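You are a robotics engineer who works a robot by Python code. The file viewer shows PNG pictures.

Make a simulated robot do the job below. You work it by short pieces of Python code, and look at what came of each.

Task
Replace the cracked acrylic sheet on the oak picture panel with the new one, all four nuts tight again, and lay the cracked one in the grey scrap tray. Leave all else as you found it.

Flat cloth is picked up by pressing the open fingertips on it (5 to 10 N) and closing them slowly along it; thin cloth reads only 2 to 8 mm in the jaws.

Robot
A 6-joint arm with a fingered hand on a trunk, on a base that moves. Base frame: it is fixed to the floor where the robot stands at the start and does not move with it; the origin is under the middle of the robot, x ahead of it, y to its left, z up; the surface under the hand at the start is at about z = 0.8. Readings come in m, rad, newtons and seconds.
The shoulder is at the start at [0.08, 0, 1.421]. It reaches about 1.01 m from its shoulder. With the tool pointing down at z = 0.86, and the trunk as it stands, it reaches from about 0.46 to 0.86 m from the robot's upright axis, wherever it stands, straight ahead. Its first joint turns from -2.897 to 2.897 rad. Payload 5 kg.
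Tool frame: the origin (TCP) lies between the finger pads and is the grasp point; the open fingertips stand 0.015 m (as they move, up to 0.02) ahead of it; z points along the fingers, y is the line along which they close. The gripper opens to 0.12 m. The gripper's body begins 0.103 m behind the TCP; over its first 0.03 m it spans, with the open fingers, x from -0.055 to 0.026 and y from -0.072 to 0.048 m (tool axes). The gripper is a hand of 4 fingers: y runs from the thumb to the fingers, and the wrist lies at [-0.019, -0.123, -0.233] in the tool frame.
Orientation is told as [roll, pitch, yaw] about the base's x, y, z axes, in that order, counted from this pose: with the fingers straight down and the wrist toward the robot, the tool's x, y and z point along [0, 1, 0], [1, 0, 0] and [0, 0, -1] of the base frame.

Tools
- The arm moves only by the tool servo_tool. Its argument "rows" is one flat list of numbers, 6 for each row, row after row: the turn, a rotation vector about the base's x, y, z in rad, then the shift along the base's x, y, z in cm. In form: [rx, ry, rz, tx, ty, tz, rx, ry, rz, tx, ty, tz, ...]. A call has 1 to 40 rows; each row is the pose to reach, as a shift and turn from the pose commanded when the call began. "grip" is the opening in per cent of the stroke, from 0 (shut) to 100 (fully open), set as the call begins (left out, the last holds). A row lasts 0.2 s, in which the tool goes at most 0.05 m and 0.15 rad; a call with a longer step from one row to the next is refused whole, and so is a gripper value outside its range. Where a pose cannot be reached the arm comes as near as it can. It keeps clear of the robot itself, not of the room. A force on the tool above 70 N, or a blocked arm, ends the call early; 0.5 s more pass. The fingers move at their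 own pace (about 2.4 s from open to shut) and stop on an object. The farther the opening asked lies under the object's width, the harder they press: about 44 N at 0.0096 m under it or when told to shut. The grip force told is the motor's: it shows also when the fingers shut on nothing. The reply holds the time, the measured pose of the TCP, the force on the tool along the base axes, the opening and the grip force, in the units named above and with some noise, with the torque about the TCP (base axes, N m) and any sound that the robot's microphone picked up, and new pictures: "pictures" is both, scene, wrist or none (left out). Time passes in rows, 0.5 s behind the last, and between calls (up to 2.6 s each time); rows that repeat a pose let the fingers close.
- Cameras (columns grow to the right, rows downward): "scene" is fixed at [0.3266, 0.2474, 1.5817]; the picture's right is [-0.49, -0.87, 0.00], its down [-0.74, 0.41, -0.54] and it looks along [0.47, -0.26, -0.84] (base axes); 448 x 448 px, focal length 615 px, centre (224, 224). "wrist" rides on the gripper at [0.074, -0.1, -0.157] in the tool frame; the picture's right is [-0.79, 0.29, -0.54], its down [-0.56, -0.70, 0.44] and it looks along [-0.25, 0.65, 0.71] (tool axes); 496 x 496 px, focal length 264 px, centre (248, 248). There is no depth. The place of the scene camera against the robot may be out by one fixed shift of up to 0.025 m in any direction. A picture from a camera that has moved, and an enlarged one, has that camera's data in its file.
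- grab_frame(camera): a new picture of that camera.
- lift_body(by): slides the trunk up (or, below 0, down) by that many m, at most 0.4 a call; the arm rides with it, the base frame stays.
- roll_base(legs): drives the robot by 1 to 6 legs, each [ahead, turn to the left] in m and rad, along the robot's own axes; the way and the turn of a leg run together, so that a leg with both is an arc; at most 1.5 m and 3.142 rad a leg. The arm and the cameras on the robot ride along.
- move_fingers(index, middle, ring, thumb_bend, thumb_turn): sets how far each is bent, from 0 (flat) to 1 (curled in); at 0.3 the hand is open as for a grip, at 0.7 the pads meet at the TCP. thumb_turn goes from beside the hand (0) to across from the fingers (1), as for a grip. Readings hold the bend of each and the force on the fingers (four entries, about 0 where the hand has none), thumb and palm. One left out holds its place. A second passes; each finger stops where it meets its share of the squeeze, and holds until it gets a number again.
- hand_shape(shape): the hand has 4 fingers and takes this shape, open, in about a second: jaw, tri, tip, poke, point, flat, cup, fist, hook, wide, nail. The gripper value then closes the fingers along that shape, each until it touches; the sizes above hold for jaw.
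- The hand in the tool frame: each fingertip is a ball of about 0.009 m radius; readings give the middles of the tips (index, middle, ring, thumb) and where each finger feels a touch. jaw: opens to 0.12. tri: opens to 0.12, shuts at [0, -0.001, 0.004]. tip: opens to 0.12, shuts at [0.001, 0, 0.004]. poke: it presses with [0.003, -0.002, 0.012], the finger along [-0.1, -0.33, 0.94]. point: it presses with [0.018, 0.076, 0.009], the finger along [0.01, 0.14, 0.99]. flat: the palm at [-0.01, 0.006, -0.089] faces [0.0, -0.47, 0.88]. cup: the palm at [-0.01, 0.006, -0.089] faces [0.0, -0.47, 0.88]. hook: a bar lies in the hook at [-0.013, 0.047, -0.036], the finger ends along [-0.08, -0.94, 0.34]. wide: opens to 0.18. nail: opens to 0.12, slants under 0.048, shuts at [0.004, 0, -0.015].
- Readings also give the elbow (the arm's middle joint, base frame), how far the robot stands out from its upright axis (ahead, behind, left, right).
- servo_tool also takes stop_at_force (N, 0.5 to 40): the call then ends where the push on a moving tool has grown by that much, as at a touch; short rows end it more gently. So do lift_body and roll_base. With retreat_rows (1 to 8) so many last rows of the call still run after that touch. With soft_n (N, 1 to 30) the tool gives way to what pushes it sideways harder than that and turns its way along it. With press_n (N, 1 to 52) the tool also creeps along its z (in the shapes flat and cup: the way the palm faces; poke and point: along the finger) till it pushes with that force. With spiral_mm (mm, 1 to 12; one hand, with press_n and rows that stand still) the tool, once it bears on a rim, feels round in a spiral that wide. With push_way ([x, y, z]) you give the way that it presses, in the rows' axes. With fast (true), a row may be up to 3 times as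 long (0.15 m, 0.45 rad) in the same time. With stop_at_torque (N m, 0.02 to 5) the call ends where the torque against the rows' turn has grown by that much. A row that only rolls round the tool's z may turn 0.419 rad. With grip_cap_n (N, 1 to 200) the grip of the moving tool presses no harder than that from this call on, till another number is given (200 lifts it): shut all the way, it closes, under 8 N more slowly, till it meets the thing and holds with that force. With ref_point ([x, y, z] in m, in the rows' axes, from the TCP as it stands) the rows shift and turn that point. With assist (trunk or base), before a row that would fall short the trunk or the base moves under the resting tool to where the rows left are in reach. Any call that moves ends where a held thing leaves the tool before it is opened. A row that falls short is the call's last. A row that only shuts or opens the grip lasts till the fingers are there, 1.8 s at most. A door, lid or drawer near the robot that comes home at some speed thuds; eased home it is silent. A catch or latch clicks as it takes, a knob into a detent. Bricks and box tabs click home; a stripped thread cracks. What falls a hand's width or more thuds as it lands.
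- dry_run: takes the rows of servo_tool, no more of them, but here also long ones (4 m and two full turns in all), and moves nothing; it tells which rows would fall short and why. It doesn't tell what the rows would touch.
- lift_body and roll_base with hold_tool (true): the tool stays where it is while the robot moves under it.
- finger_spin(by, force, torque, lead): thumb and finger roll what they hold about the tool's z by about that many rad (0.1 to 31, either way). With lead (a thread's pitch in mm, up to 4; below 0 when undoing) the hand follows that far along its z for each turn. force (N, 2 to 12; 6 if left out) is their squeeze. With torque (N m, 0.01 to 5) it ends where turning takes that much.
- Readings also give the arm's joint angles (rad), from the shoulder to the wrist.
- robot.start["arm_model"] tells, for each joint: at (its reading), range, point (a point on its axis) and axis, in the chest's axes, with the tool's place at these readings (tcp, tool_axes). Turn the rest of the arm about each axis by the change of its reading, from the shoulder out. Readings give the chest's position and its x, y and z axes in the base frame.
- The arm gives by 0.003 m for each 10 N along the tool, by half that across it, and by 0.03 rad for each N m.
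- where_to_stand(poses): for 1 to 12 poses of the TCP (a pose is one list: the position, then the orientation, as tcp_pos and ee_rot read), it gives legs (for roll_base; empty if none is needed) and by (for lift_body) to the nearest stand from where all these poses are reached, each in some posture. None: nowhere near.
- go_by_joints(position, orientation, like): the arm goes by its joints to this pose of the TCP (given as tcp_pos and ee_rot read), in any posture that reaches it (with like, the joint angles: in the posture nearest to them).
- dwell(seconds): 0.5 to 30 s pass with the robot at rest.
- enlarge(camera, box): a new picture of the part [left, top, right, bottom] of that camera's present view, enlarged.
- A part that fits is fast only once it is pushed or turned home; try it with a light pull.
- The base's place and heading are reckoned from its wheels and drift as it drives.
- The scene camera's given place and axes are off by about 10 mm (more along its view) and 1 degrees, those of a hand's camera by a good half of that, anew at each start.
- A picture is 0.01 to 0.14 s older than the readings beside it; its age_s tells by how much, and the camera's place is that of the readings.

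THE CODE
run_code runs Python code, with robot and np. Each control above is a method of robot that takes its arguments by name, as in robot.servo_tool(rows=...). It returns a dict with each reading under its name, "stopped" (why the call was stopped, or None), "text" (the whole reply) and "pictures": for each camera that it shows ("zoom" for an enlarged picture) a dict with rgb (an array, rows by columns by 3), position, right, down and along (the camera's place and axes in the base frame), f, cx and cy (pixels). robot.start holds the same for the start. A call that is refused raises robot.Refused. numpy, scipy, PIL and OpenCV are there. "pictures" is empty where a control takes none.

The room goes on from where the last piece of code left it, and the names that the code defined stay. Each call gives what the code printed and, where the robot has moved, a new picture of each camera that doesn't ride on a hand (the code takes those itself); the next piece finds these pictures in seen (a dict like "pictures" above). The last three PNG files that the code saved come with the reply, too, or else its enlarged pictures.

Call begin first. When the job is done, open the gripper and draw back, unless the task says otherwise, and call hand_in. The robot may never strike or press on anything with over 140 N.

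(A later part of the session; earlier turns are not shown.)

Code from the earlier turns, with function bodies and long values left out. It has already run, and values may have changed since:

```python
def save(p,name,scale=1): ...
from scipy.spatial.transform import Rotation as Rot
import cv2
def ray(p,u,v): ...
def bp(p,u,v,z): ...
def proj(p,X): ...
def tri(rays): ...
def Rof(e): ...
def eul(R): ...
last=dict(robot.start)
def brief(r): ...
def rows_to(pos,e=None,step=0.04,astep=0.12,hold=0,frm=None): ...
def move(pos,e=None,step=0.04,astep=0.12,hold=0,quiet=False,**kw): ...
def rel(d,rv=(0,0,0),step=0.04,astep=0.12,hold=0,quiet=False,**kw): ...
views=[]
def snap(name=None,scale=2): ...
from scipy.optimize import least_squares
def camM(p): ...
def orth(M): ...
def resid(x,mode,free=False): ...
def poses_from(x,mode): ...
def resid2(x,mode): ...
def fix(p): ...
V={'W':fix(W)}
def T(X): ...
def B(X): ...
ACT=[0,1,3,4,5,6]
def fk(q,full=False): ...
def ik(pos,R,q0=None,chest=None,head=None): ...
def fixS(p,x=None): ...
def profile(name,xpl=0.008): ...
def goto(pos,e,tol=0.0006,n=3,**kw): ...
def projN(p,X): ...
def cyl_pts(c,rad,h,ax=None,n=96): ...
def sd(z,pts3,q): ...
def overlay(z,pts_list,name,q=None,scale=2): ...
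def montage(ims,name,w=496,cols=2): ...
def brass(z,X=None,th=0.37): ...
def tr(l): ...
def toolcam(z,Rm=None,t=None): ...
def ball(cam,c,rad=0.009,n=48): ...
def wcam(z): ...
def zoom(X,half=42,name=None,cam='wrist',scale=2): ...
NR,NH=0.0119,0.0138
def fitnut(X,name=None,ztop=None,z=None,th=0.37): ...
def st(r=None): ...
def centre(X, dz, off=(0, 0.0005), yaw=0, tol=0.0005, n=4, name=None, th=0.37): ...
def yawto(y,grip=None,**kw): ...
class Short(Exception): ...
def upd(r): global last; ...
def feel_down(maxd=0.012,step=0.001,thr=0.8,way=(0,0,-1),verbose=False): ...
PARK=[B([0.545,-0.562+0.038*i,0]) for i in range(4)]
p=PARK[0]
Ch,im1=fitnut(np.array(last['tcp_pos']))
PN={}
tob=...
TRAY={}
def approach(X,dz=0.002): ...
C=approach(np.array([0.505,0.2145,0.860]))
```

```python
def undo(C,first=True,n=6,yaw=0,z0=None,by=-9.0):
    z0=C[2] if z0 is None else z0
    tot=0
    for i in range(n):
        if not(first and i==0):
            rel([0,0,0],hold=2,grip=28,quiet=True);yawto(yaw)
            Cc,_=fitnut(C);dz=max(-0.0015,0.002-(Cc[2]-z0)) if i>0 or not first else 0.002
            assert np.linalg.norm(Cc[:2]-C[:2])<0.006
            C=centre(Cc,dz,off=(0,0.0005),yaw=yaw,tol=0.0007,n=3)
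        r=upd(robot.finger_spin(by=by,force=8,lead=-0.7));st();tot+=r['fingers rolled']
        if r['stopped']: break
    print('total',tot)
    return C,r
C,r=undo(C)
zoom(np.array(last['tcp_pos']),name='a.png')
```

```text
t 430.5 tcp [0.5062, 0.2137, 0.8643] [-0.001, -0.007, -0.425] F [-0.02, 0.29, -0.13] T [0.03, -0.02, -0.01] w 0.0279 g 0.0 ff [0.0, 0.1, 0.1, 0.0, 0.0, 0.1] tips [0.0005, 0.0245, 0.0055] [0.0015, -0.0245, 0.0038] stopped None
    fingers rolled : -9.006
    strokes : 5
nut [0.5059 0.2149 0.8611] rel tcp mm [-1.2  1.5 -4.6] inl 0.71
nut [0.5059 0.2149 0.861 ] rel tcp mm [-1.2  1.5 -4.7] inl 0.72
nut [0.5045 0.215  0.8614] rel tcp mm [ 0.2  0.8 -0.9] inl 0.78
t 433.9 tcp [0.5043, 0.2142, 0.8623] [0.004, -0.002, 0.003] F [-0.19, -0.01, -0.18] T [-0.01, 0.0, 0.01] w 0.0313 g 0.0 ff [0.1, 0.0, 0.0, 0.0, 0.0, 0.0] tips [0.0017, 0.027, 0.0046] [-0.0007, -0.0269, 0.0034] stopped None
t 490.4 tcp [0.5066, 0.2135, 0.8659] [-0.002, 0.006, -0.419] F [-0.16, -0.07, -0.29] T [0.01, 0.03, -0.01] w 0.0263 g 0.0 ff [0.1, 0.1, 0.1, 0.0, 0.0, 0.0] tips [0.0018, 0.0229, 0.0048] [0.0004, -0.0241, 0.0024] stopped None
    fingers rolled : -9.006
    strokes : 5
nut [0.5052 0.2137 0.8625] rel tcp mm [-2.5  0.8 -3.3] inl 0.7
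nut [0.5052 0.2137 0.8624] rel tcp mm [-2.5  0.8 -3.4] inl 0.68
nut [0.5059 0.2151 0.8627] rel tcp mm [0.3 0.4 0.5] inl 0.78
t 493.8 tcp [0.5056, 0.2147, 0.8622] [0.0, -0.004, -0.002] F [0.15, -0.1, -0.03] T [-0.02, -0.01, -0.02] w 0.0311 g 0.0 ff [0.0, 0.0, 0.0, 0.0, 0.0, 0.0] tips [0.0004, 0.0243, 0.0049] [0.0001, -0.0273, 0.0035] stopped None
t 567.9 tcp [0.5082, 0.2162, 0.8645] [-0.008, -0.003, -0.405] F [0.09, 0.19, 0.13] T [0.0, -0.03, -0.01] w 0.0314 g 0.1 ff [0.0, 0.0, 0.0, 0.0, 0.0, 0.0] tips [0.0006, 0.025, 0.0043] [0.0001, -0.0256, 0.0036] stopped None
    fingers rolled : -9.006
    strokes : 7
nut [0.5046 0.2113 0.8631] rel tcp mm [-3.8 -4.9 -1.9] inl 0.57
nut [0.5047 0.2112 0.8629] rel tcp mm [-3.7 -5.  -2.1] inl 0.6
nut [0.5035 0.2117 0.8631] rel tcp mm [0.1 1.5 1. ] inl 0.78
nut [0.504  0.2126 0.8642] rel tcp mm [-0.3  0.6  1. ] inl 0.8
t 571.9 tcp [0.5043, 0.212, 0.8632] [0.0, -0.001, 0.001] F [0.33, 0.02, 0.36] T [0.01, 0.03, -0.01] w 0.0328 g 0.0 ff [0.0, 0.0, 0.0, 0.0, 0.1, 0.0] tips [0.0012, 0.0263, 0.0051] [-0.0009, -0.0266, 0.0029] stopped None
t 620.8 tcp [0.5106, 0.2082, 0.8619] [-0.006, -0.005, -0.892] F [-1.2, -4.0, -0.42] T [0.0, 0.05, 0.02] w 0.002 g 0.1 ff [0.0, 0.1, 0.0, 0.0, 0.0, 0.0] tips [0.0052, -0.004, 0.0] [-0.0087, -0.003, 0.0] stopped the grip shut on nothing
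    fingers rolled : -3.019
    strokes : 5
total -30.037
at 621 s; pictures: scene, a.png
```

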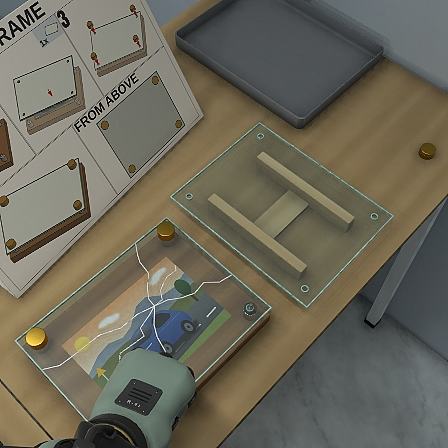

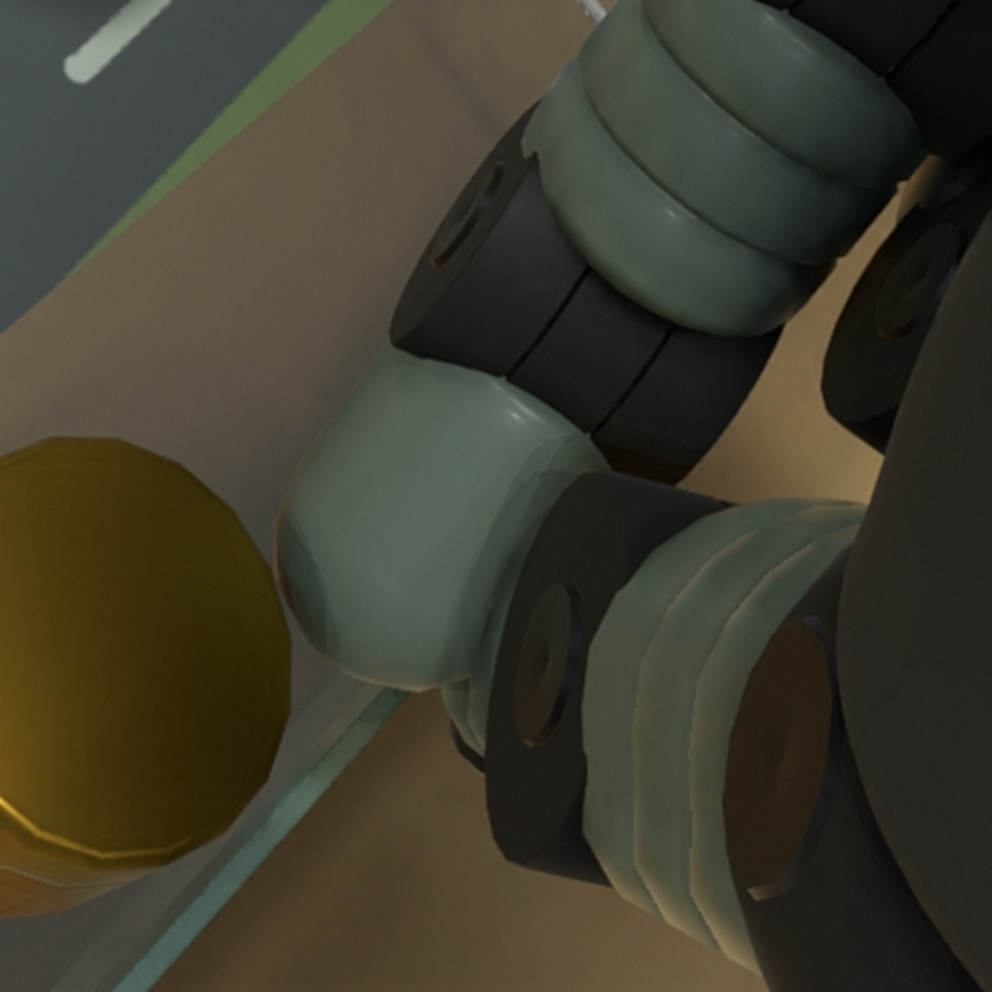

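```python
print(last['text'])
xt_=Rof(last['ee_rot'])[:,0]
rel(-xt_*0.006,step=0.003,hold=2,quiet=True);st()
rel([0,0,0.04],step=0.008,hold=1,quiet=True);st()
rel([0,0,0],hold=5,grip=31,quiet=True)
goto([0.52,0.13,0.91],[0,0,0],n=0);upd(robot.dwell(seconds=0.5))
snap('b.png')
C,im=fitnut(np.array([0.526,0.222,0.864]),'a.png')
```

```text
t: 620.8
tcp_pos: [0.5106, 0.2082, 0.8619]
ee_rot: [-0.006, -0.005, -0.892]
ft_force: [0.5, -0.2, 0.1]
mean force: [-1.2, -4.0, -0.42]
wrist_torque: [0.0, 0.05, 0.02]
width: 0.002
grip_force: 0.1
shape: tip
bend: [0.73, 0.93, 0.95, 0.72, 1.0]
finger forces: [0.0, 0.1, 0.0, 0.0, 0.0, 0.0]
fingertips: [[0.0052, -0.004, 0.0], [-0.0102, -0.0038, -0.0565], [-0.0332, -0.0083, -0.0659], [-0.0087, -0.003, 0.0]]
joint angles: [-0.712, 0.166, 0.0, 1.583, -0.66, -1.737, 1.487]
elbow: [0.1574, 0.0668, 1.0726]
trunk travel left (down, up): [-0.747, 0.093]
robot x, y, heading: [-0.0015, 0.0027, -0.001]
stands out: [0.561, 0.296, 0.364, 0.338]
chest position: [-0.0002, -0.0001, 1.4678]
chest axes: [[1.0, 0.0003, -0.0003], [-0.0003, 1.0, -0.0005], [0.0003, 0.0005, 1.0]]
fingers rolled: -3.019
strokes: 5
stopped: the grip shut on nothing
t 622.1 tcp [0.5055, 0.2031, 0.8625] [-0.005, -0.005, -0.893] F [-0.19, 0.45, 0.12] T [0.01, -0.02, 0.0] w 0.0 g 6.5 ff [0.1, 0.0, 0.0, 0.1, 0.1, 0.0] tips [0.0055, -0.0041, 0.0016] [-0.0087, 0.001, -0.0002] stopped None
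t 623.8 tcp [0.5047, 0.2039, 0.9028] [-0.005, -0.003, -0.893] F [-0.1, -0.9, 0.4] T [0.01, -0.04, 0.03] w 0.0 g 5.6 ff [0.1, 0.1, 0.0, 0.1, 0.1, 0.0] tips [0.0055, -0.0041, 0.0016] [-0.009, -0.0002, 0.0] stopped None
{'t': 627.9, 'stopped': None, 'tcp_pos': [0.5194, 0.1291, 0.9107], 'ee_rot': [-0.004, -0.008, -0.001], 'ft_force': [-0.9, 0.6, -0.6], 'wrist_torque': [-0.02, 0.03, -0.01], 'width': 0.0344, 'grip_force': 0.0}
view 14
nut [0.3257 0.1795 1.2893] rel tcp mm [-193.6   50.2  378.7] inl 0.65
at 628 s; pictures: scene, b.png, a.png
```

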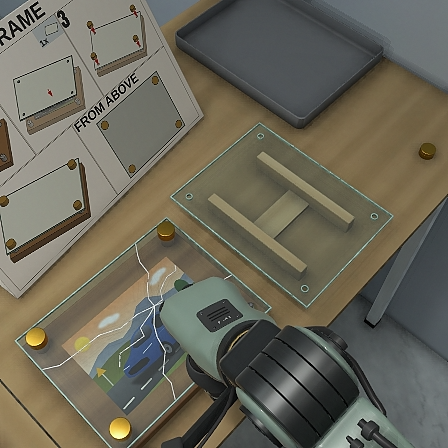

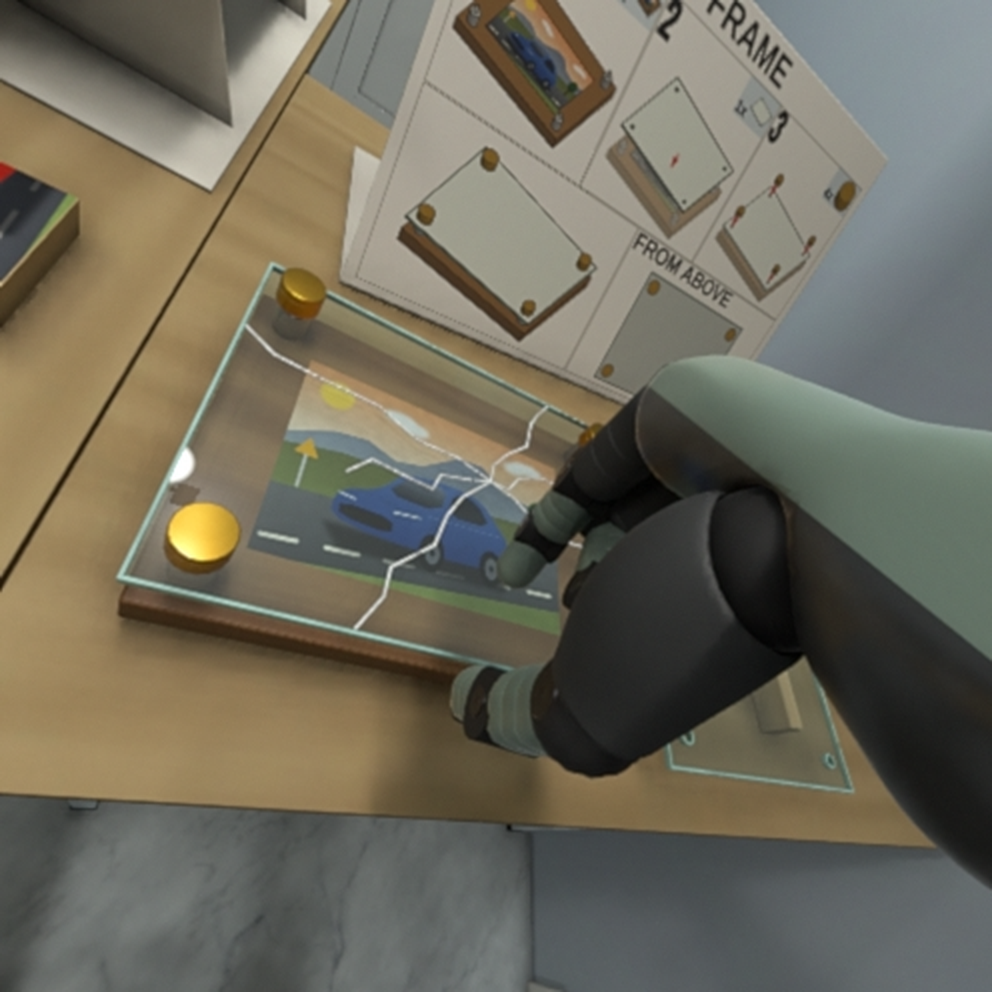

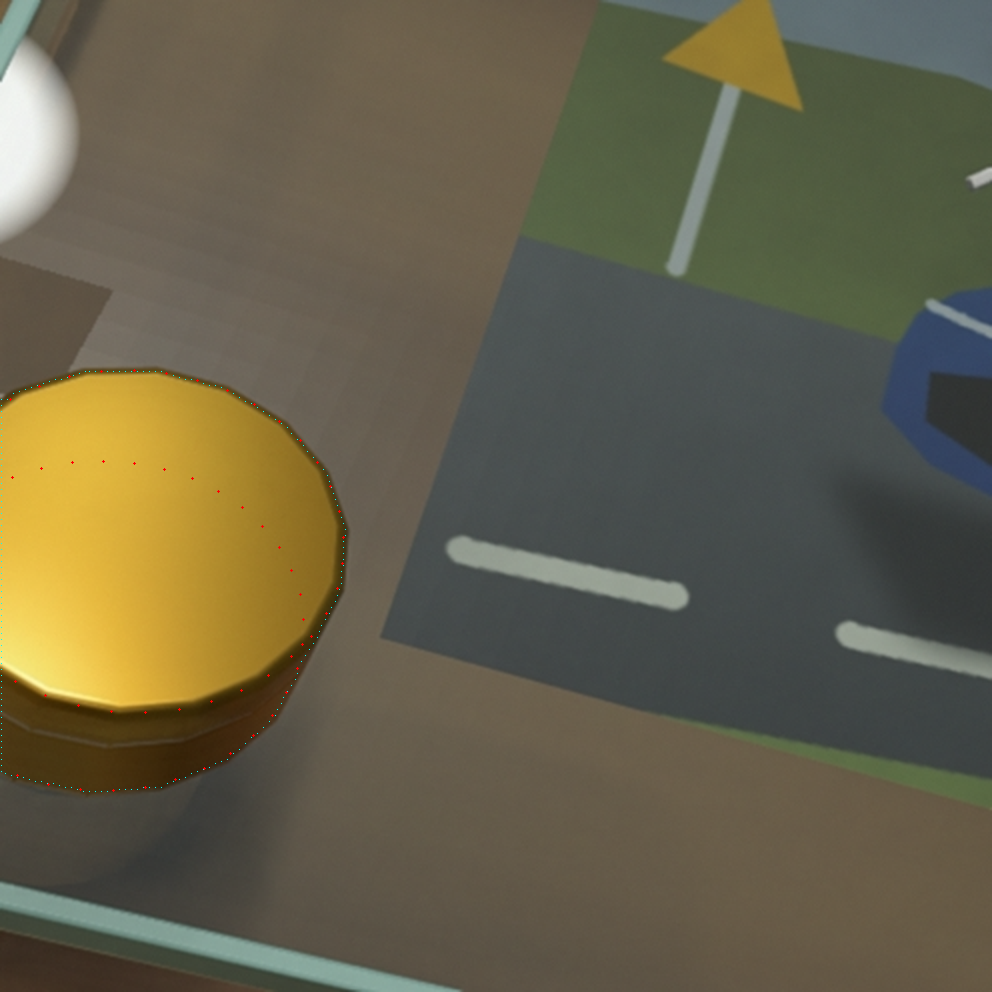

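```python
V[14]=wcam(views[14])
g=bp(V[14],203/2,533/2,0.864);print(g,bp(V[14],302/2,285/2,0.860))
def fitnut(X,name=None,ztop=None,z=None,th=0.37,quiet=False):
    z=zoom(X) if z is None else z
    q=brass(z,X,th)
    q=q[(q.min(1)>2)&(q.max(1)<494)]
    def f(x):
        return sd(z,cyl_pts(x if ztop is None else [x[0],x[1],ztop],NR,NH),q)
    x0=np.array(X,float) if ztop is None else np.array(X[:2],float)
    lo,hi=x0-0.03,x0+0.03
    for fs in (8,1.0): s=least_squares(f,x0,loss='cauchy',f_scale=fs,x_scale=0.001,bounds=(lo,hi));x0=s.x
    C=x0 if ztop is None else np.r_[x0,ztop]
    im=overlay(z,[cyl_pts(C,NR,NH,n=40)],name,q)
    inl=(abs(s.fun)<1.2).mean()
    if not quiet: print('nut',C,'rel tcp mm',((C-last['tcp_pos'])*1000).round(1),'inl',inl.round(2))
    fitnut.inl=inl
    return C,im
C,im=fitnut(g,'a.png')
def yawscan(X,ys=np.arange(-1.6,2.8,0.3)):
    q=np.array(last['joint angles'])
    for sgn in (1,-1):
        q,_=ik(X,Rof([0,0,0]))
        for y in (np.arange(0,2.8,0.3) if sgn>0 else -np.arange(0.3,2.0,0.3)):
            q,e=ik(X,Rof([0,0,y]),q);print(round(y,1),q[ACT].round(2),round(e,4))
yawscan(C)
goto([C[0],C[1],0.89],[0,0,0],n=0)
for y in (2.4,-1.4):
    print(robot.dry_run(rows=rows_to([C[0],C[1],0.865],[0,0,y]))['text'][:250])
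```

```text
[0.5097 0.2387 0.864 ] [0.6628 0.2848 0.86  ]
nut [0.5102 0.2383 0.8655] rel tcp mm [ -9.1 109.  -45.1] inl 0.78
0.0 [-0.62 -0.    1.79 -0.38 -1.26  0.64] 0.0
0.3 [-0.52 -0.03  1.82 -0.15 -1.17  0.24] 0.0
0.6 [-0.42 -0.01  1.81  0.12 -1.16 -0.19] 0.0
0.9 [-0.34  0.03  1.76  0.34 -1.24 -0.58] 0.0
1.2 [-0.28  0.1   1.67  0.51 -1.37 -0.92] 0.0
1.5 [-0.25  0.19  1.56  0.61 -1.52 -1.2 ] 0.0
1.8 [-0.25  0.28  1.43  0.65 -1.67 -1.47] 0.0
2.1 [-0.27  0.38  1.29  0.64 -1.8  -1.72] 0.0
2.4 [-0.31  0.47  1.14  0.59 -1.91 -1.98] 0.0
2.7 [-0.36  0.56  1.    0.49 -1.99 -2.24] 0.0
-0.3 [-0.7   0.05  1.73 -0.54 -1.42  0.98] 0.0
-0.6 [-0.74  0.13  1.64 -0.63 -1.59  1.27] 0.0
-0.9 [-0.76  0.22  1.52 -0.66 -1.76  1.54] 0.0
-1.2 [-0.76  0.32  1.38 -0.63 -1.9   1.81] 0.0
-1.5 [-0.73  0.41  1.24 -0.56 -2.01  2.08] 0.0019
-1.8 [-0.69  0.52  1.01 -0.44 -2.01  2.39] 0.0211
{'t': 629.7, 'stopped': None, 'tcp_pos': [0.5109, 0.2406, 0.89], 'ee_rot': [0.005, 0.002, 0.005], 'ft_force': [0.0, -1.4, -0.1], 'wrist_torque': [0.02, 0.0, 0.01], 'width': 0.0344, 'grip_force': 0.0}
every row is in reach
fingertips at the last pose, as now bent (base frame): [[0.491, 0.254, 0.859], [0.522, 0.24, 0.92], [0.539, 0.254, 0.929], [0.533, 0.217, 0.86]]
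every row is in reach
fingertips at the last pose, as now bent (base frame): [[0.516, 0.209, 0.859], [0.5, 0.239, 0.92], [0.477, 0.238, 0.929], [0.505, 0.264, 0.86]]
at 630 s; pictures: scene, a.png
```

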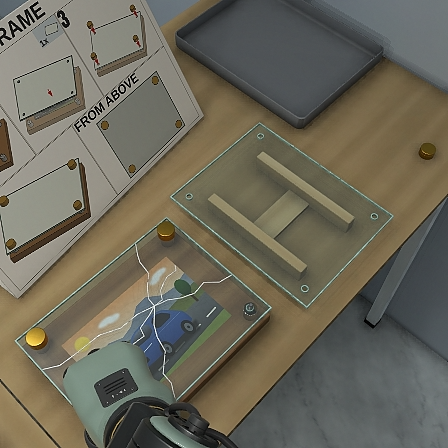

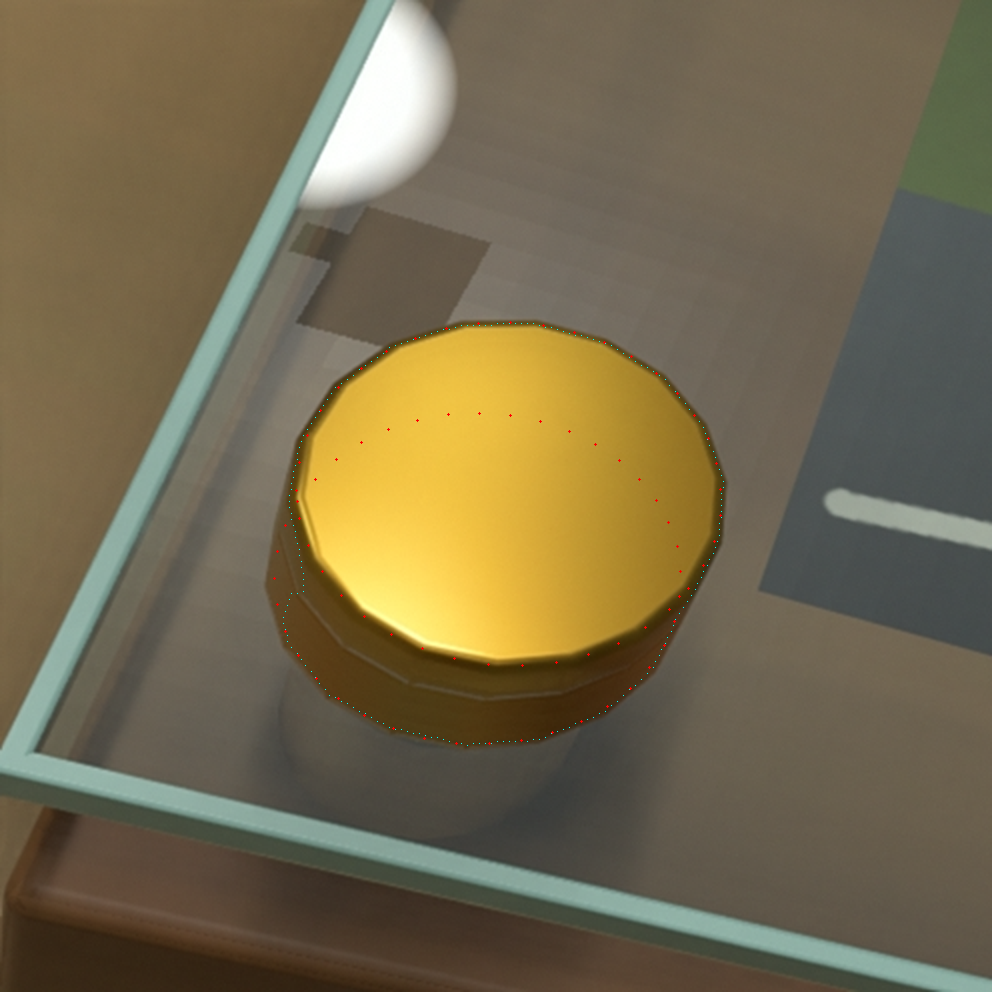

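```python
OFF=(-0.001,0.0004)
def Fm(r=None): return np.array((last if r is None else r)['mean force'])
def pulltest():
    z0=last['tcp_pos'][2];up=0
    for i in range(4):
        rel([0,0,0.0013],hold=4,quiet=True);up+=0.0013;f=Fm()
        if f[2]<-1.3:
            rel([0,0,-up],hold=1,quiet=True);print(' pull: holds',f,round(last['tcp_pos'][2]-z0,4));return False
    print(' pull: free',f,round(last['tcp_pos'][2]-z0,4));return True
def close(cap=8):
    rel([0,0,0],hold=6,grip=0,grip_cap_n=cap,quiet=True);rel([0,0,0],hold=3,quiet=True)
    print(' closed w',last['width'],'F',Fm(),'ff',last['finger forces'][0],last['finger forces'][4],last['fingertips'][0],last['fingertips'][3])
    assert last['width']>0.013
def turn(C,da,pitch=0.001,astep=0.13,**kw):
    ref=[float(C[0]-last['tcp_pos'][0]),float(C[1]-last['tcp_pos'][1]),0.0]
    r=rel([0,0,pitch*da/(2*np.pi)],[0,0,da],astep=astep,hold=3,quiet=True,ref_point=ref,**kw)
    return r
C=centre(C,0.012,off=OFF,tol=0.001)
C=centre(C,-0.001,off=OFF,tol=0.0007)
close()
free=pulltest();st()
fitnut(C,'a.png')
```

```text
nut [0.5121 0.2375 0.8638] rel tcp mm [  1.2  -3.1 -26.2] inl 0.73
nut [0.5115 0.2383 0.8632] rel tcp mm [ -1.8   2.4 -11.7] inl 0.79
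nut [0.5121 0.2375 0.8622] rel tcp mm [ -1.1   1.  -11.5] inl 0.79
t 631.9 tcp [0.5132, 0.2365, 0.8737] [-0.009, -0.001, -0.005] F [-0.07, 0.0, 0.17] T [0.0, -0.04, 0.01] w 0.0344 g 0.0 ff [0.1, 0.0, 0.0, 0.0, 0.0, 0.1] tips [-0.0002, 0.0269, 0.0049] [-0.0013, -0.0292, 0.0037] stopped None
nut [0.5122 0.2375 0.8621] rel tcp mm [ -1.    1.  -11.6] inl 0.8
nut [0.5122 0.2388 0.8633] rel tcp mm [-0.9 -0.3  0.5] inl 0.8
nut [0.5119 0.2372 0.8632] rel tcp mm [-0.7  0.4  0.4] inl 0.45
t 634.1 tcp [0.5126, 0.2368, 0.8628] [-0.003, -0.005, 0.003] F [-0.15, 0.33, -0.25] T [-0.01, 0.0, -0.01] w 0.0344 g 0.1 ff [0.0, 0.1, 0.1, 0.0, 0.0, 0.0] tips [-0.0002, 0.0269, 0.0049] [-0.0013, -0.0292, 0.0037] stopped None
 closed w 0.0172 F [ 1.91  0.12 -0.38] ff 8.7 7.0 [0.0025, 0.0175, 0.0066] [0.0, -0.0208, 0.0026]
 pull: holds [ 1.78  1.77 -2.07] -0.0007
t 639.7 tcp [0.5131, 0.2371, 0.8619] [-0.003, -0.005, 0.001] F [0.8, 0.9, -0.4] T [-0.02, -0.01, -0.01] w 0.017 g 8.2 ff [7.9, 0.0, 0.1, 0.1, 7.6, 0.0] tips [0.0025, 0.0175, 0.0066] [0.001, -0.0209, 0.0032] stopped None
    touch : [[0.0007, 0.0123, 0.0053], None, None, [0.002, -0.0128, 0.003]]
nut [0.5122 0.2378 0.8618] rel tcp mm [-0.9  0.7 -0.1] inl 0.34
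at 640 s; pictures: scene, a.png
```

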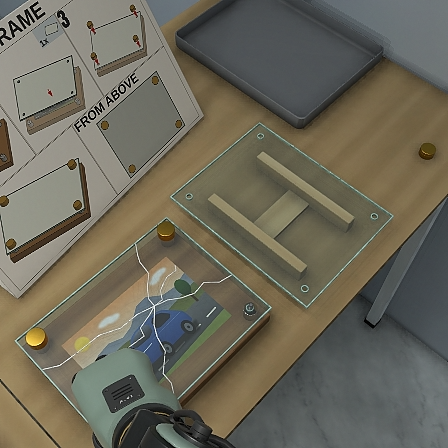

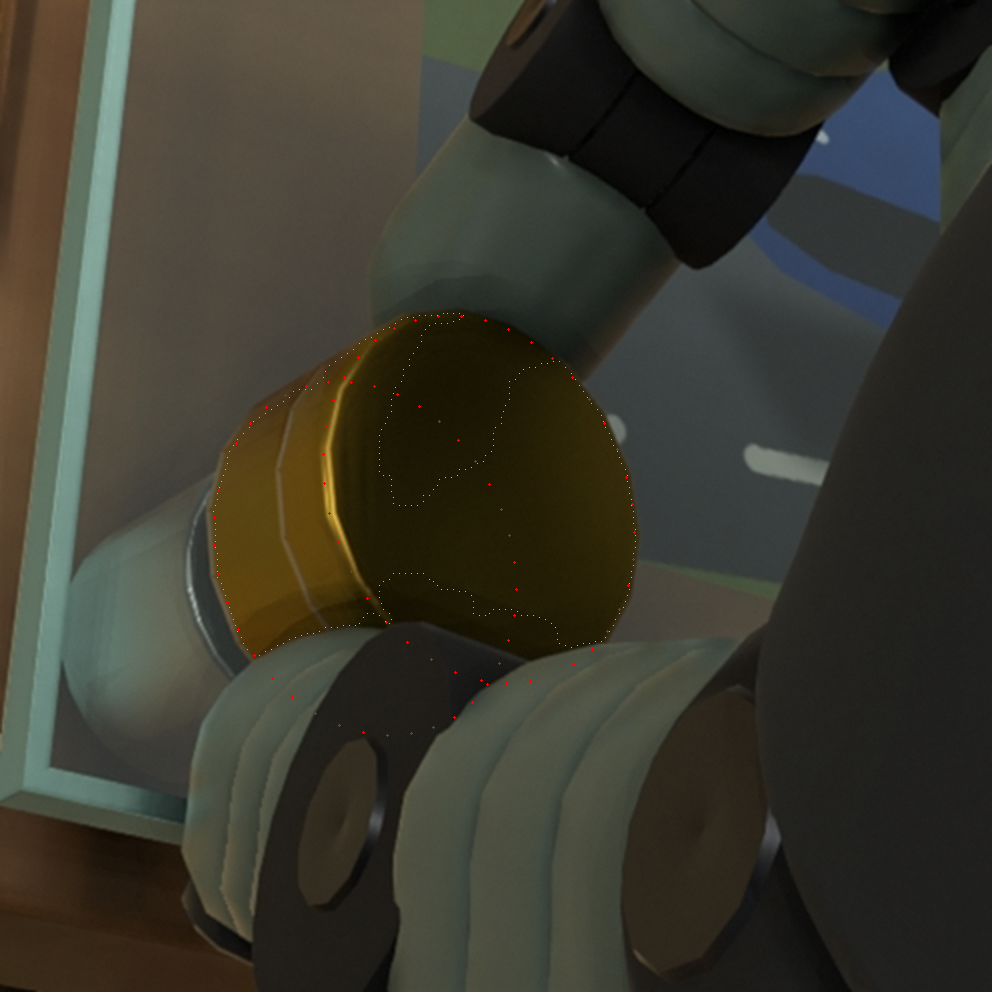

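```python
def brass(z,X=None,th=0.37):
    im=cv2.GaussianBlur(np.asarray(z['rgb']).astype(np.float32),(0,0),1.0)
    R,G,Bc=im[...,0],im[...,1],im[...,2]
    m=((Bc<th*R)&(R>14)&(G>0.42*R))|((R>190)&(R-Bc>70))
    m=cv2.morphologyEx(m.astype(np.uint8),cv2.MORPH_OPEN,np.ones((3,3),np.uint8))
    m=cv2.morphologyEx(m,cv2.MORPH_CLOSE,np.ones((7,7),np.uint8))
    cs,_=cv2.findContours(m,cv2.RETR_EXTERNAL,cv2.CHAIN_APPROX_NONE)
    cs=[c for c in cs if cv2.contourArea(c)>800]
    c0=proj(z,X) if X is not None else np.array([248,248])
    c=max(cs,key=lambda c:cv2.pointPolygonTest(c,(float(c0[0]),float(c0[1])),True))
    return c[:,0,:].astype(float)+0.5
C,_=fitnut(C)
for i in range(3):
    turn(C,0.6);st();C2,im=fitnut(C)
free=pulltest();im.save('a.png')
```

```text
nut [0.5123 0.2378 0.8618] rel tcp mm [-0.8  0.7 -0.1] inl 0.55
t 641.4 tcp [0.5131, 0.2375, 0.8617] [-0.003, -0.006, 0.6] F [0.53, 0.44, 0.31] T [0.0, -0.02, 0.0] w 0.017 g 7.9 ff [8.1, 0.0, 0.1, 0.0, 7.5, 0.1] tips [0.0025, 0.0175, 0.0066] [0.001, -0.0209, 0.0032] stopped None
    touch : [[0.001, 0.0117, 0.0054], None, None, [0.0015, -0.0132, 0.0023]]
nut [0.5121 0.2376 0.862 ] rel tcp mm [-1.   0.1  0.3] inl 0.55
t 643.1 tcp [0.5141, 0.238, 0.8618] [0.002, -0.011, 1.204] F [0.22, -0.18, 0.05] T [0.0, 0.03, 0.0] w 0.017 g 7.8 ff [7.9, 0.0, 0.0, 0.1, 7.7, 0.0] tips [0.0025, 0.0175, 0.0066] [0.001, -0.0209, 0.0032] stopped None
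    touch : [[0.0008, 0.0124, 0.0037], None, None, [0.0002, -0.0125, 0.0028]]
nut [0.5133 0.2373 0.8622] rel tcp mm [-0.8 -0.7  0.4] inl 0.54
t 644.8 tcp [0.5141, 0.2385, 0.8618] [0.003, -0.005, 1.803] F [-0.04, 0.62, 0.56] T [0.05, -0.02, 0.02] w 0.0185 g 8.4 ff [8.0, 0.0, 0.1, 0.0, 7.2, 0.0] tips [0.0023, 0.0171, 0.0062] [0.0002, -0.0214, 0.0029] stopped None
    touch : [[0.0012, 0.0123, 0.0051], None, None, [0.0013, -0.0134, 0.002]]
nut [0.5141 0.2367 0.863 ] rel tcp mm [-0.  -1.8  1.2] inl 0.53
 pull: free [ 0.12 -0.08 -0.83] 0.0065
at 649 s; pictures: scene, a.png
```

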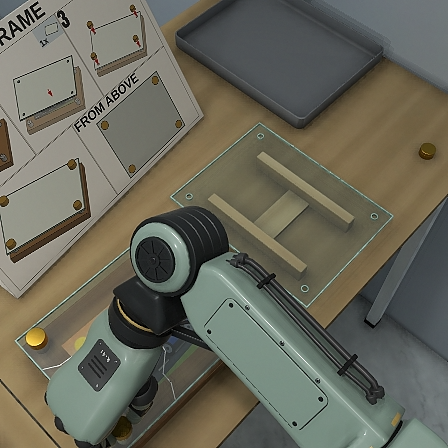

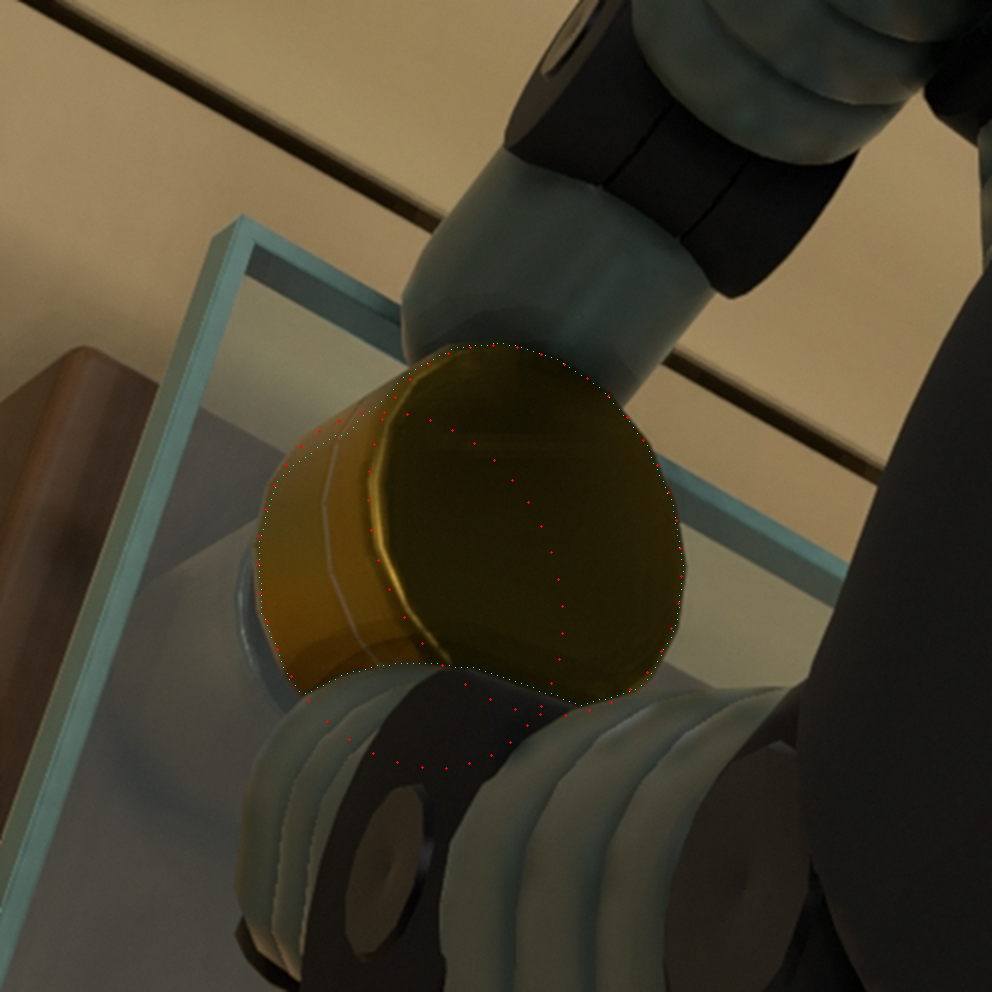

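```python
def park(i):
    rel([0,0,0.03],step=0.006,hold=1,quiet=True);yawto(0)
    Ch,im=fitnut(np.array(last['tcp_pos']));assert last['width']>0.013 and last['grip_force']>3
    dz=last['tcp_pos'][2]-Ch[2]
    move([0.60,-0.05,0.92],[0,0,0],quiet=True)
    upd(robot.lift_body(by=-0.03))
    p=PARK[i]
    goto([p[0],p[1],0.875],[0,0,0],n=0)
    goto([p[0],p[1],0.8155+max(dz,0.001)+0.004],[0,0,0],n=1,step=0.015)
    assert feel_down()
    rel([0,0,0.0005],hold=5,grip=32,quiet=True)
    rel([0,0,0.02],step=0.005,hold=1,quiet=True)
    PN[i],im=fitnut([p[0]-0.002,p[1],0.815],'b.png')
    rel([0,0,0.07],quiet=True)
    upd(robot.lift_body(by=0.03))
park(1)
move([0.62,0.1,0.93],[0,0,0],quiet=True)
def approach(X,dz=0.0022):
    goto([X[0],X[1],X[2]+0.03],[0,0,0],n=0,grip=31)
    C=centre(X,0.02,off=OFF,tol=0.001)
    C=centre(C,0.007,off=OFF,tol=0.0007)
    C=centre(C,dz,off=OFF,name='a.png')
    return C
C=approach(np.array([0.663,0.285,0.860]))
yawscan(C)
```

```text
nut [0.5117 0.2399 0.8978] rel tcp mm [-2.3  0.8  0.6] inl 0.65
{'t': 659.3, 'stopped': None, 'tcp_pos': [0.6779, -0.3341, 0.878], 'ee_rot': [-0.003, 0.0, 0.003], 'ft_force': [-0.1, -0.1, 0.7], 'wrist_torque': [-0.02, 0.01, -0.04], 'width': 0.0172, 'grip_force': 7.5}
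{'t': 661.0, 'stopped': None, 'tcp_pos': [0.6769, -0.3361, 0.8192], 'ee_rot': [-0.002, 0.002, 0.005], 'ft_force': [-0.6, 0.5, -1.1], 'wrist_torque': [0.01, -0.03, -0.01], 'width': 0.0172, 'grip_force': 8.1}
touch [0.677, -0.3366, 0.8163] [-0.18  0.01  0.96]
nut [ 0.6729 -0.3347  0.8152] rel tcp mm [ -2.2   2.  -20.7] inl 0.76
{'t': 675.9, 'stopped': None, 'tcp_pos': [0.6647, 0.2835, 0.8922], 'ee_rot': [-0.003, 0.001, -0.005], 'ft_force': [0.0, 0.9, 0.7], 'wrist_torque': [0.02, -0.03, 0.01], 'width': 0.0354, 'grip_force': 0.0}
nut [0.6655 0.2829 0.8599] rel tcp mm [  0.8  -0.6 -32.3] inl 0.74
nut [0.6654 0.2838 0.8587] rel tcp mm [ -2.    0.4 -20.7] inl 0.71
t 677.1 tcp [0.6674, 0.2834, 0.8794] [-0.003, 0.001, -0.005] F [-0.52, -0.05, -0.13] T [0.02, 0.0, 0.01] w 0.0354 g 0.1 ff [0.0, 0.0, 0.0, 0.1, 0.0, 0.1] tips [0.0011, 0.0281, 0.0051] [0.0007, -0.0287, 0.003] stopped None
nut [0.6654 0.2838 0.8587] rel tcp mm [ -2.    0.4 -20.7] inl 0.7
nut [0.6662 0.2825 0.8599] rel tcp mm [-2.1 -0.3 -7.5] inl 0.76
nut [0.6654 0.2845 0.8599] rel tcp mm [-0.7  0.4 -6.3] inl 0.88
t 679.3 tcp [0.6661, 0.2841, 0.8662] [-0.003, 0.001, -0.005] F [-0.04, -0.4, 0.11] T [-0.01, 0.0, -0.01] w 0.0354 g 0.0 ff [0.0, 0.0, 0.0, 0.0, 0.0, 0.0] tips [0.0011, 0.0281, 0.0051] [0.0007, -0.0287, 0.003] stopped None
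nut [0.6654 0.2845 0.8599] rel tcp mm [-0.7  0.4 -6.3] inl 0.87
nut [0.666  0.2828 0.86  ] rel tcp mm [-1.5  0.8 -2.8] inl 0.86
nut [0.664  0.2845 0.8595] rel tcp mm [-0.8  0.3 -1.5] inl 0.86
t 681.1 tcp [0.6648, 0.2842, 0.861] [-0.003, 0.001, -0.005] F [-0.06, 0.01, -0.03] T [-0.02, 0.02, -0.03] w 0.0354 g 0.1 ff [0.0, 0.0, 0.1, 0.0, 0.0, 0.0] tips [0.0011, 0.0281, 0.0051] [0.0007, -0.0287, 0.003] stopped None
0.0 [-0.52  0.39  1.27 -0.34 -1.1   0.59] 0.0
0.3 [-0.45  0.37  1.3  -0.11 -1.03  0.18] 0.0
0.6 [-0.38  0.39  1.27  0.15 -1.02 -0.25] 0.0
0.9 [-0.32  0.44  1.18  0.38 -1.09 -0.66] 0.0
1.2 [-0.28  0.54  1.02  0.54 -1.19 -1.03] 0.0
1.5 [-0.26  0.67  0.79  0.64 -1.28 -1.37] 0.0
1.8 [-0.26  0.96  0.21  0.69 -1.23 -1.8 ] 0.0004
2.1 [-0.28  0.97  0.21  0.63 -1.33 -2.01] 0.0199
2.4 [-0.31  0.99  0.21  0.54 -1.42 -2.23] 0.0369
2.7 [-0.34  1.    0.21  0.44 -1.49 -2.44] 0.0505
-0.3 [-0.58  0.44  1.18 -0.52 -1.22  0.96] 0.0
-0.6 [-0.62  0.53  1.03 -0.62 -1.36  1.29] 0.0
-0.9 [-0.64  0.66  0.8  -0.65 -1.47  1.61] 0.0
-1.2 [-0.64  0.94  0.25 -0.63 -1.42  2.02] 0.0
-1.5 [-0.63  0.97  0.21 -0.53 -1.48  2.24] 0.0194
-1.8 [-0.6   0.99  0.21 -0.42 -1.55  2.46] 0.0365
at 681 s; pictures: scene, b.png, a.png
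```

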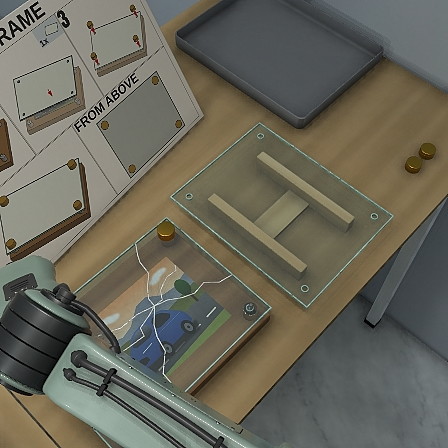

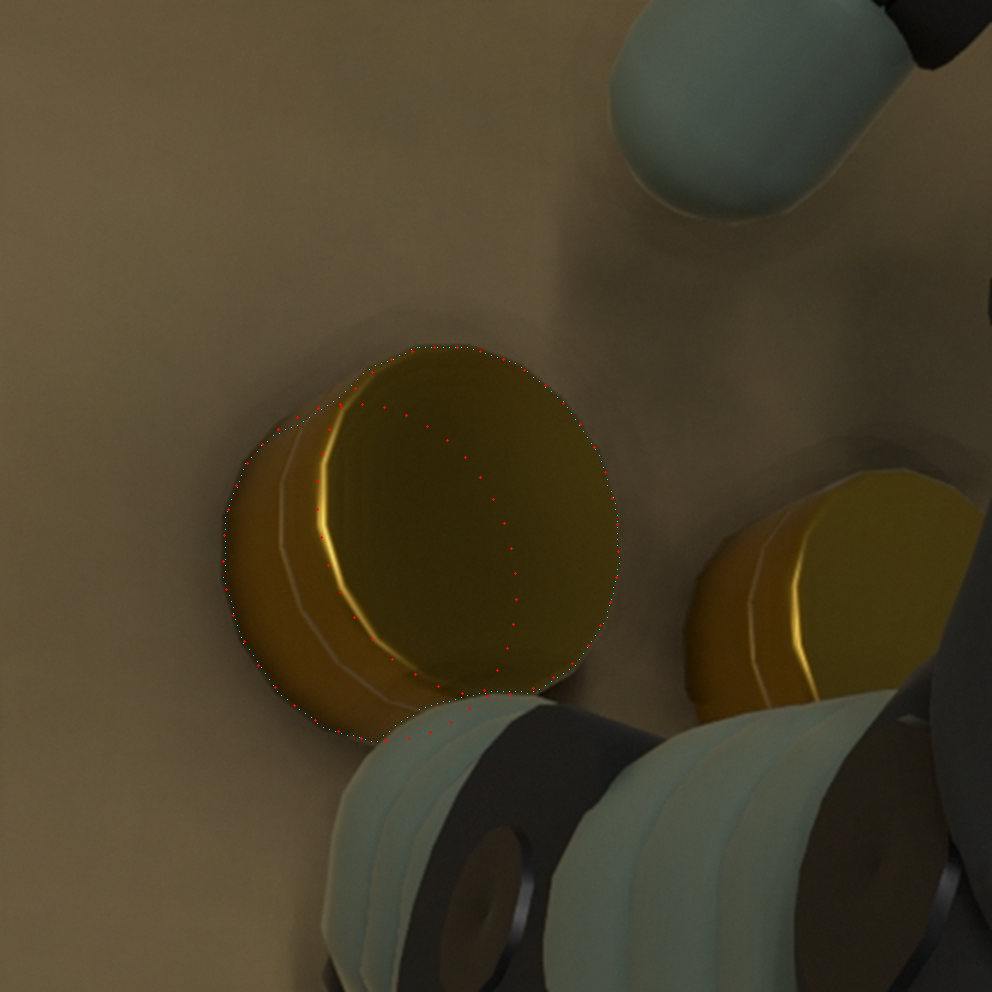

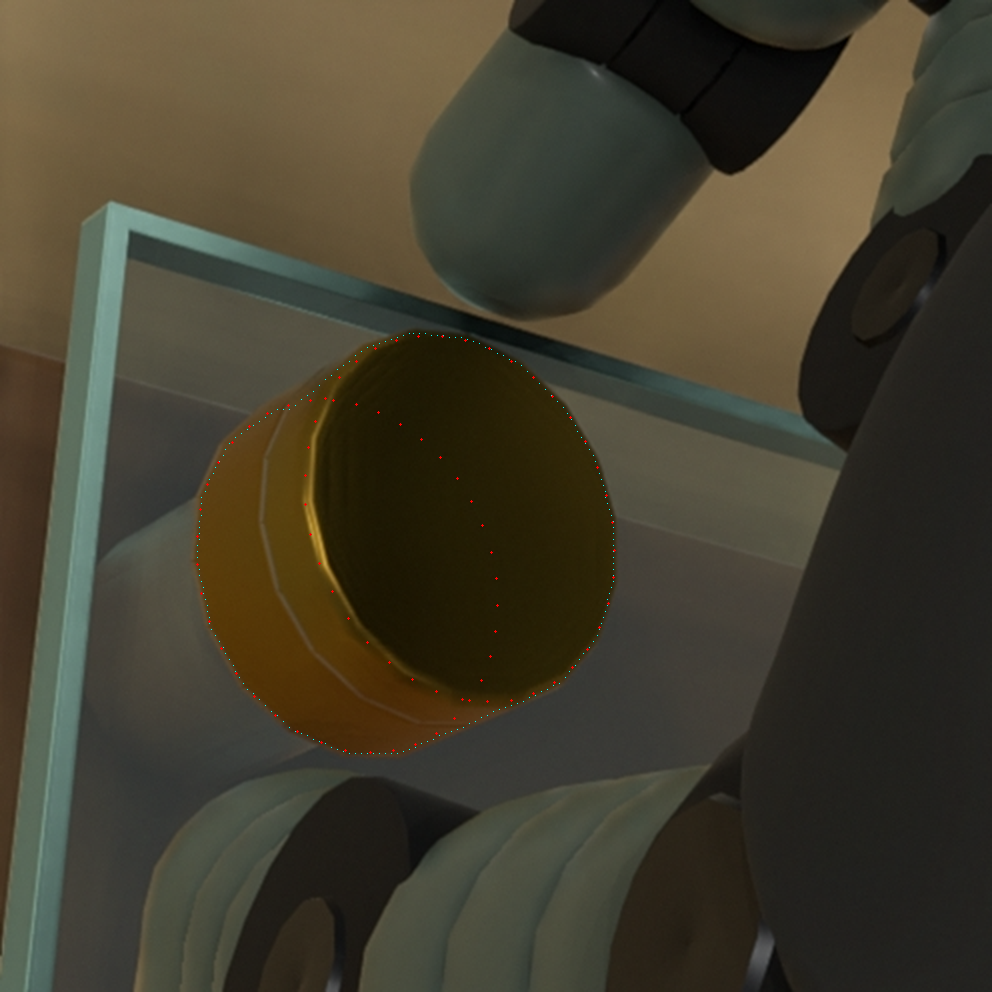

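```python
def tz(n=4):
    a=[upd(robot.dwell(seconds=0.5))['wrist_torque'][2] for i in range(n)];return round(float(np.mean(a)),3)
close(10);print('tz0',tz(6))
for i in range(10):
    turn(C,0.02 if i<7 else 0.06,astep=0.02);print(last['ee_rot'][2],tz(),Fm(),last['fingertips'][0],last['fingertips'][3],last['finger forces'][0])
fitnut(C,'a.png')
```

```text
closed w 0.0204 F [1.8  0.37 0.68] ff 10.0 7.8 [0.0006, 0.0198, 0.0049] [0.0012, -0.0202, 0.0031]
tz0 -0.007
0.01 -0.045 [ 2.49 -0.85  0.82] [0.0006, 0.0198, 0.0049] [0.0012, -0.0202, 0.0031] 10.7
0.035 -0.033 [ 2.41 -0.89  0.56] [0.0006, 0.0198, 0.0049] [0.0012, -0.0202, 0.0031] 10.2
0.052 -0.025 [ 0.34 -1.32  0.43] [0.0006, 0.0198, 0.0049] [0.0012, -0.0202, 0.0031] 9.1
0.074 -0.04 [ 2.36 -0.31  0.11] [0.0006, 0.0198, 0.0049] [-0.0003, -0.0181, 0.0036] 9.9
0.089 -0.055 [1.86 1.19 0.83] [0.0006, 0.0198, 0.0049] [0.0014, -0.0194, 0.0026] 10.3
0.115 -0.045 [1.77 2.28 0.88] [0.0006, 0.0198, 0.0049] [0.0014, -0.0194, 0.0026] 10.0
0.13 -0.037 [0.12 0.32 0.22] [0.0006, 0.0198, 0.0049] [0.0017, -0.02, 0.0031] 8.7
0.191 -0.037 [1.36 2.16 0.66] [0.0006, 0.0198, 0.0049] [0.0004, -0.0188, 0.0027] 10.1
0.248 -0.043 [ 1.54  2.26 -1.03] [0.0006, 0.0198, 0.0049] [0.0004, -0.0188, 0.0027] 9.4
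0.312 -0.045 [-0.44  1.52 -0.11] [0.0012, 0.0191, 0.005] [0.0004, -0.0205, 0.0031] 10.2
nut [0.6658 0.2834 0.8599] rel tcp mm [-0.5 -1.  -2.2] inl 0.51
at 718 s; pictures: scene, a.png
```

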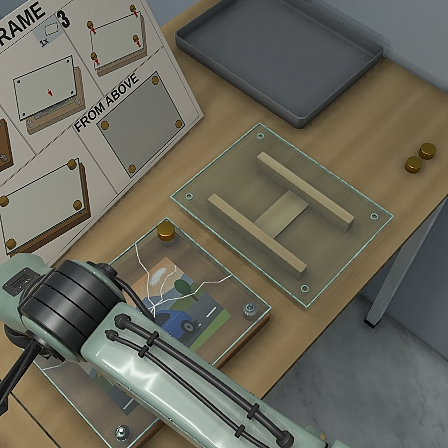

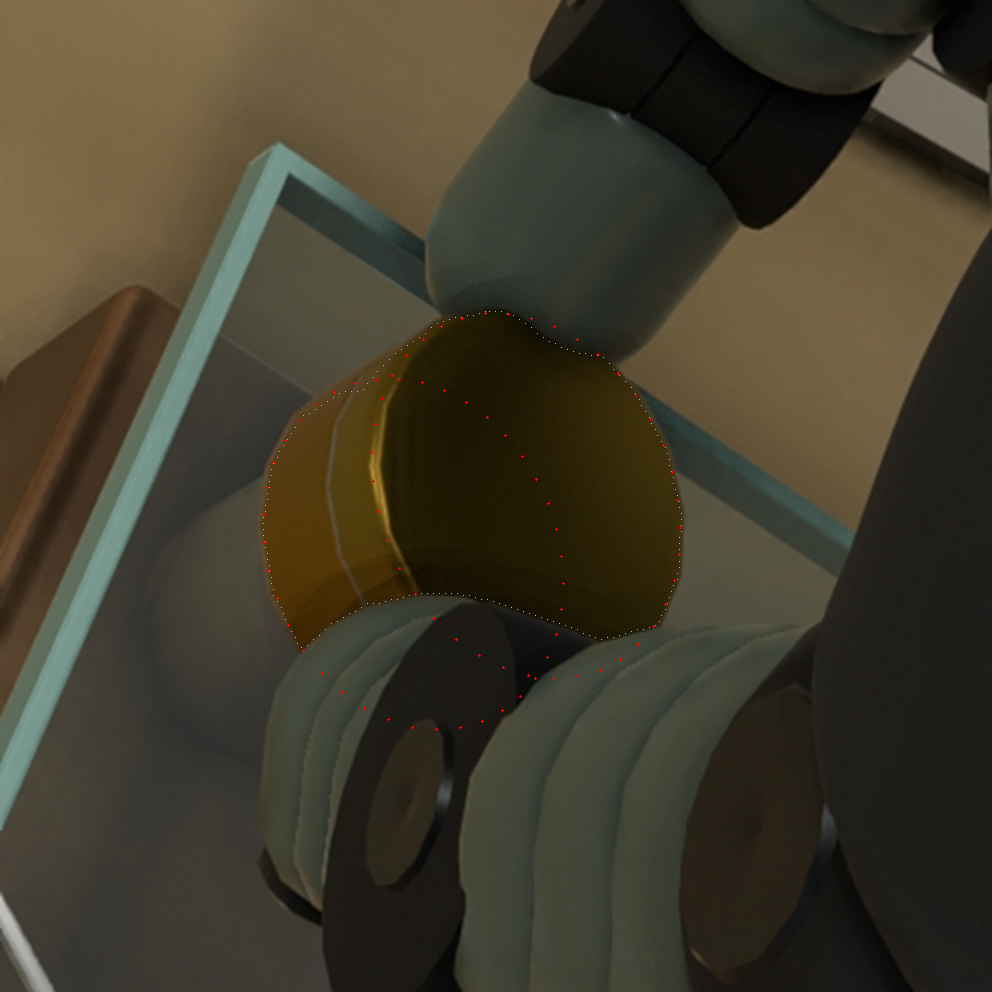

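```python
def recentre(C,dz,yaw,tol=0.0008,n=3):
    for i in range(n):
        C2,im=fitnut(C,quiet=True)
        assert np.linalg.norm(C2-C)<0.007 and fitnut.inl>0.4,(C2,C,fitnut.inl)
        C=C2
        o=Rot.from_euler('z',yaw).apply([OFF[0],OFF[1],0])
        d=C-np.array(last['tcp_pos'])-o+[0,0,dz]
        rv=Rot.from_matrix(Rof([0,0,yaw])@Rof(last['ee_rot']).T).as_rotvec()
        if (np.linalg.norm(d[:2])<tol and abs(d[2])<0.001) or i==n-1: break
        rel(d,rv if np.linalg.norm(rv)>0.012 else (0,0,0),step=0.005,hold=3,quiet=True)
    return C,im,d
def close(cap=8,v=False):
    rel([0,0,0],hold=5,grip=0,grip_cap_n=cap,quiet=True);rel([0,0,0],hold=2,quiet=True)
    if v: print(' closed w',last['width'],'F',Fm(),'ff',last['finger forces'][0],last['finger forces'][4],last['fingertips'][0],last['fingertips'][3])
    assert last['width']>0.013,last['width']
def myundo(C,a,b,tot=0,nmax=20):
    for k in range(nmax):
        if last['grip_force']<2:
            C,im,d=recentre(C,max(-0.0015,0.0022-tot/6283),last['ee_rot'][2] if abs(last['ee_rot'][2]-a)>0.1 else a)
            close(8)
        else: d=np.zeros(3)
        f0=Fm();da=b-last['ee_rot'][2]
        turn(C,da);tot+=da
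        print(k,'tot %.1f'%tot,C,'res',(d*1000).round(1),'F',f0,Fm(),'w',last['width'],last['stopped'])
        assert last['stopped'] is None and last['width']>0.013
        if tot>22 and pulltest(): return C,tot,True
        rel([0,0,0],hold=4,grip=28,quiet=True)
        rel([0,0,0.0005],[0,0,a-last['ee_rot'][2]],astep=0.2 if False else 0.145,hold=3,quiet=True)
    return C,tot,False
C,tot,free=myundo(C,-0.55,1.3,tot=0.3,nmax=6)
fitnut(C,'a.png')
```

```text
0 tot 1.3 [0.664  0.2845 0.8595] res [0. 0. 0.] F [-0.44  1.52 -0.11] [-0.33 -3.53  0.32] w 0.0204 None
1 tot 3.1 [0.6655 0.2836 0.8594] res [ 0.2 -0.2 -0.8] F [ 0.6  -1.27 -0.36] [-3.21 -1.79  0.1 ] w 0.0199 None
2 tot 5.0 [0.6659 0.2832 0.8591] res [ 0.  -0.5  0.4] F [ 0.3  -0.52  1.77] [-2.41  0.71  0.61] w 0.0177 None
3 tot 6.8 [0.6667 0.2834 0.8595] res [-0.2  0.5 -0.9] F [ 0.03 -1.06 -0.03] [-4.   -1.08  0.07] w 0.0216 None
4 tot 8.7 [0.6656 0.2838 0.8611] res [-0.6 -0.4  0.5] F [ 0.17 -1.01  2.02] [-1.92 -1.83  2.59] w 0.0222 None
5 tot 10.5 [0.6658 0.2838 0.861 ] res [0.1 0.  0.5] F [ 0.86 -1.24  1.68] [-1.67 -2.73  1.06] w 0.0222 None
nut [0.6663 0.2834 0.862 ] rel tcp mm [-0.3 -1.3 -1.9] inl 0.78
at 791 s; pictures: scene, a.png
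```

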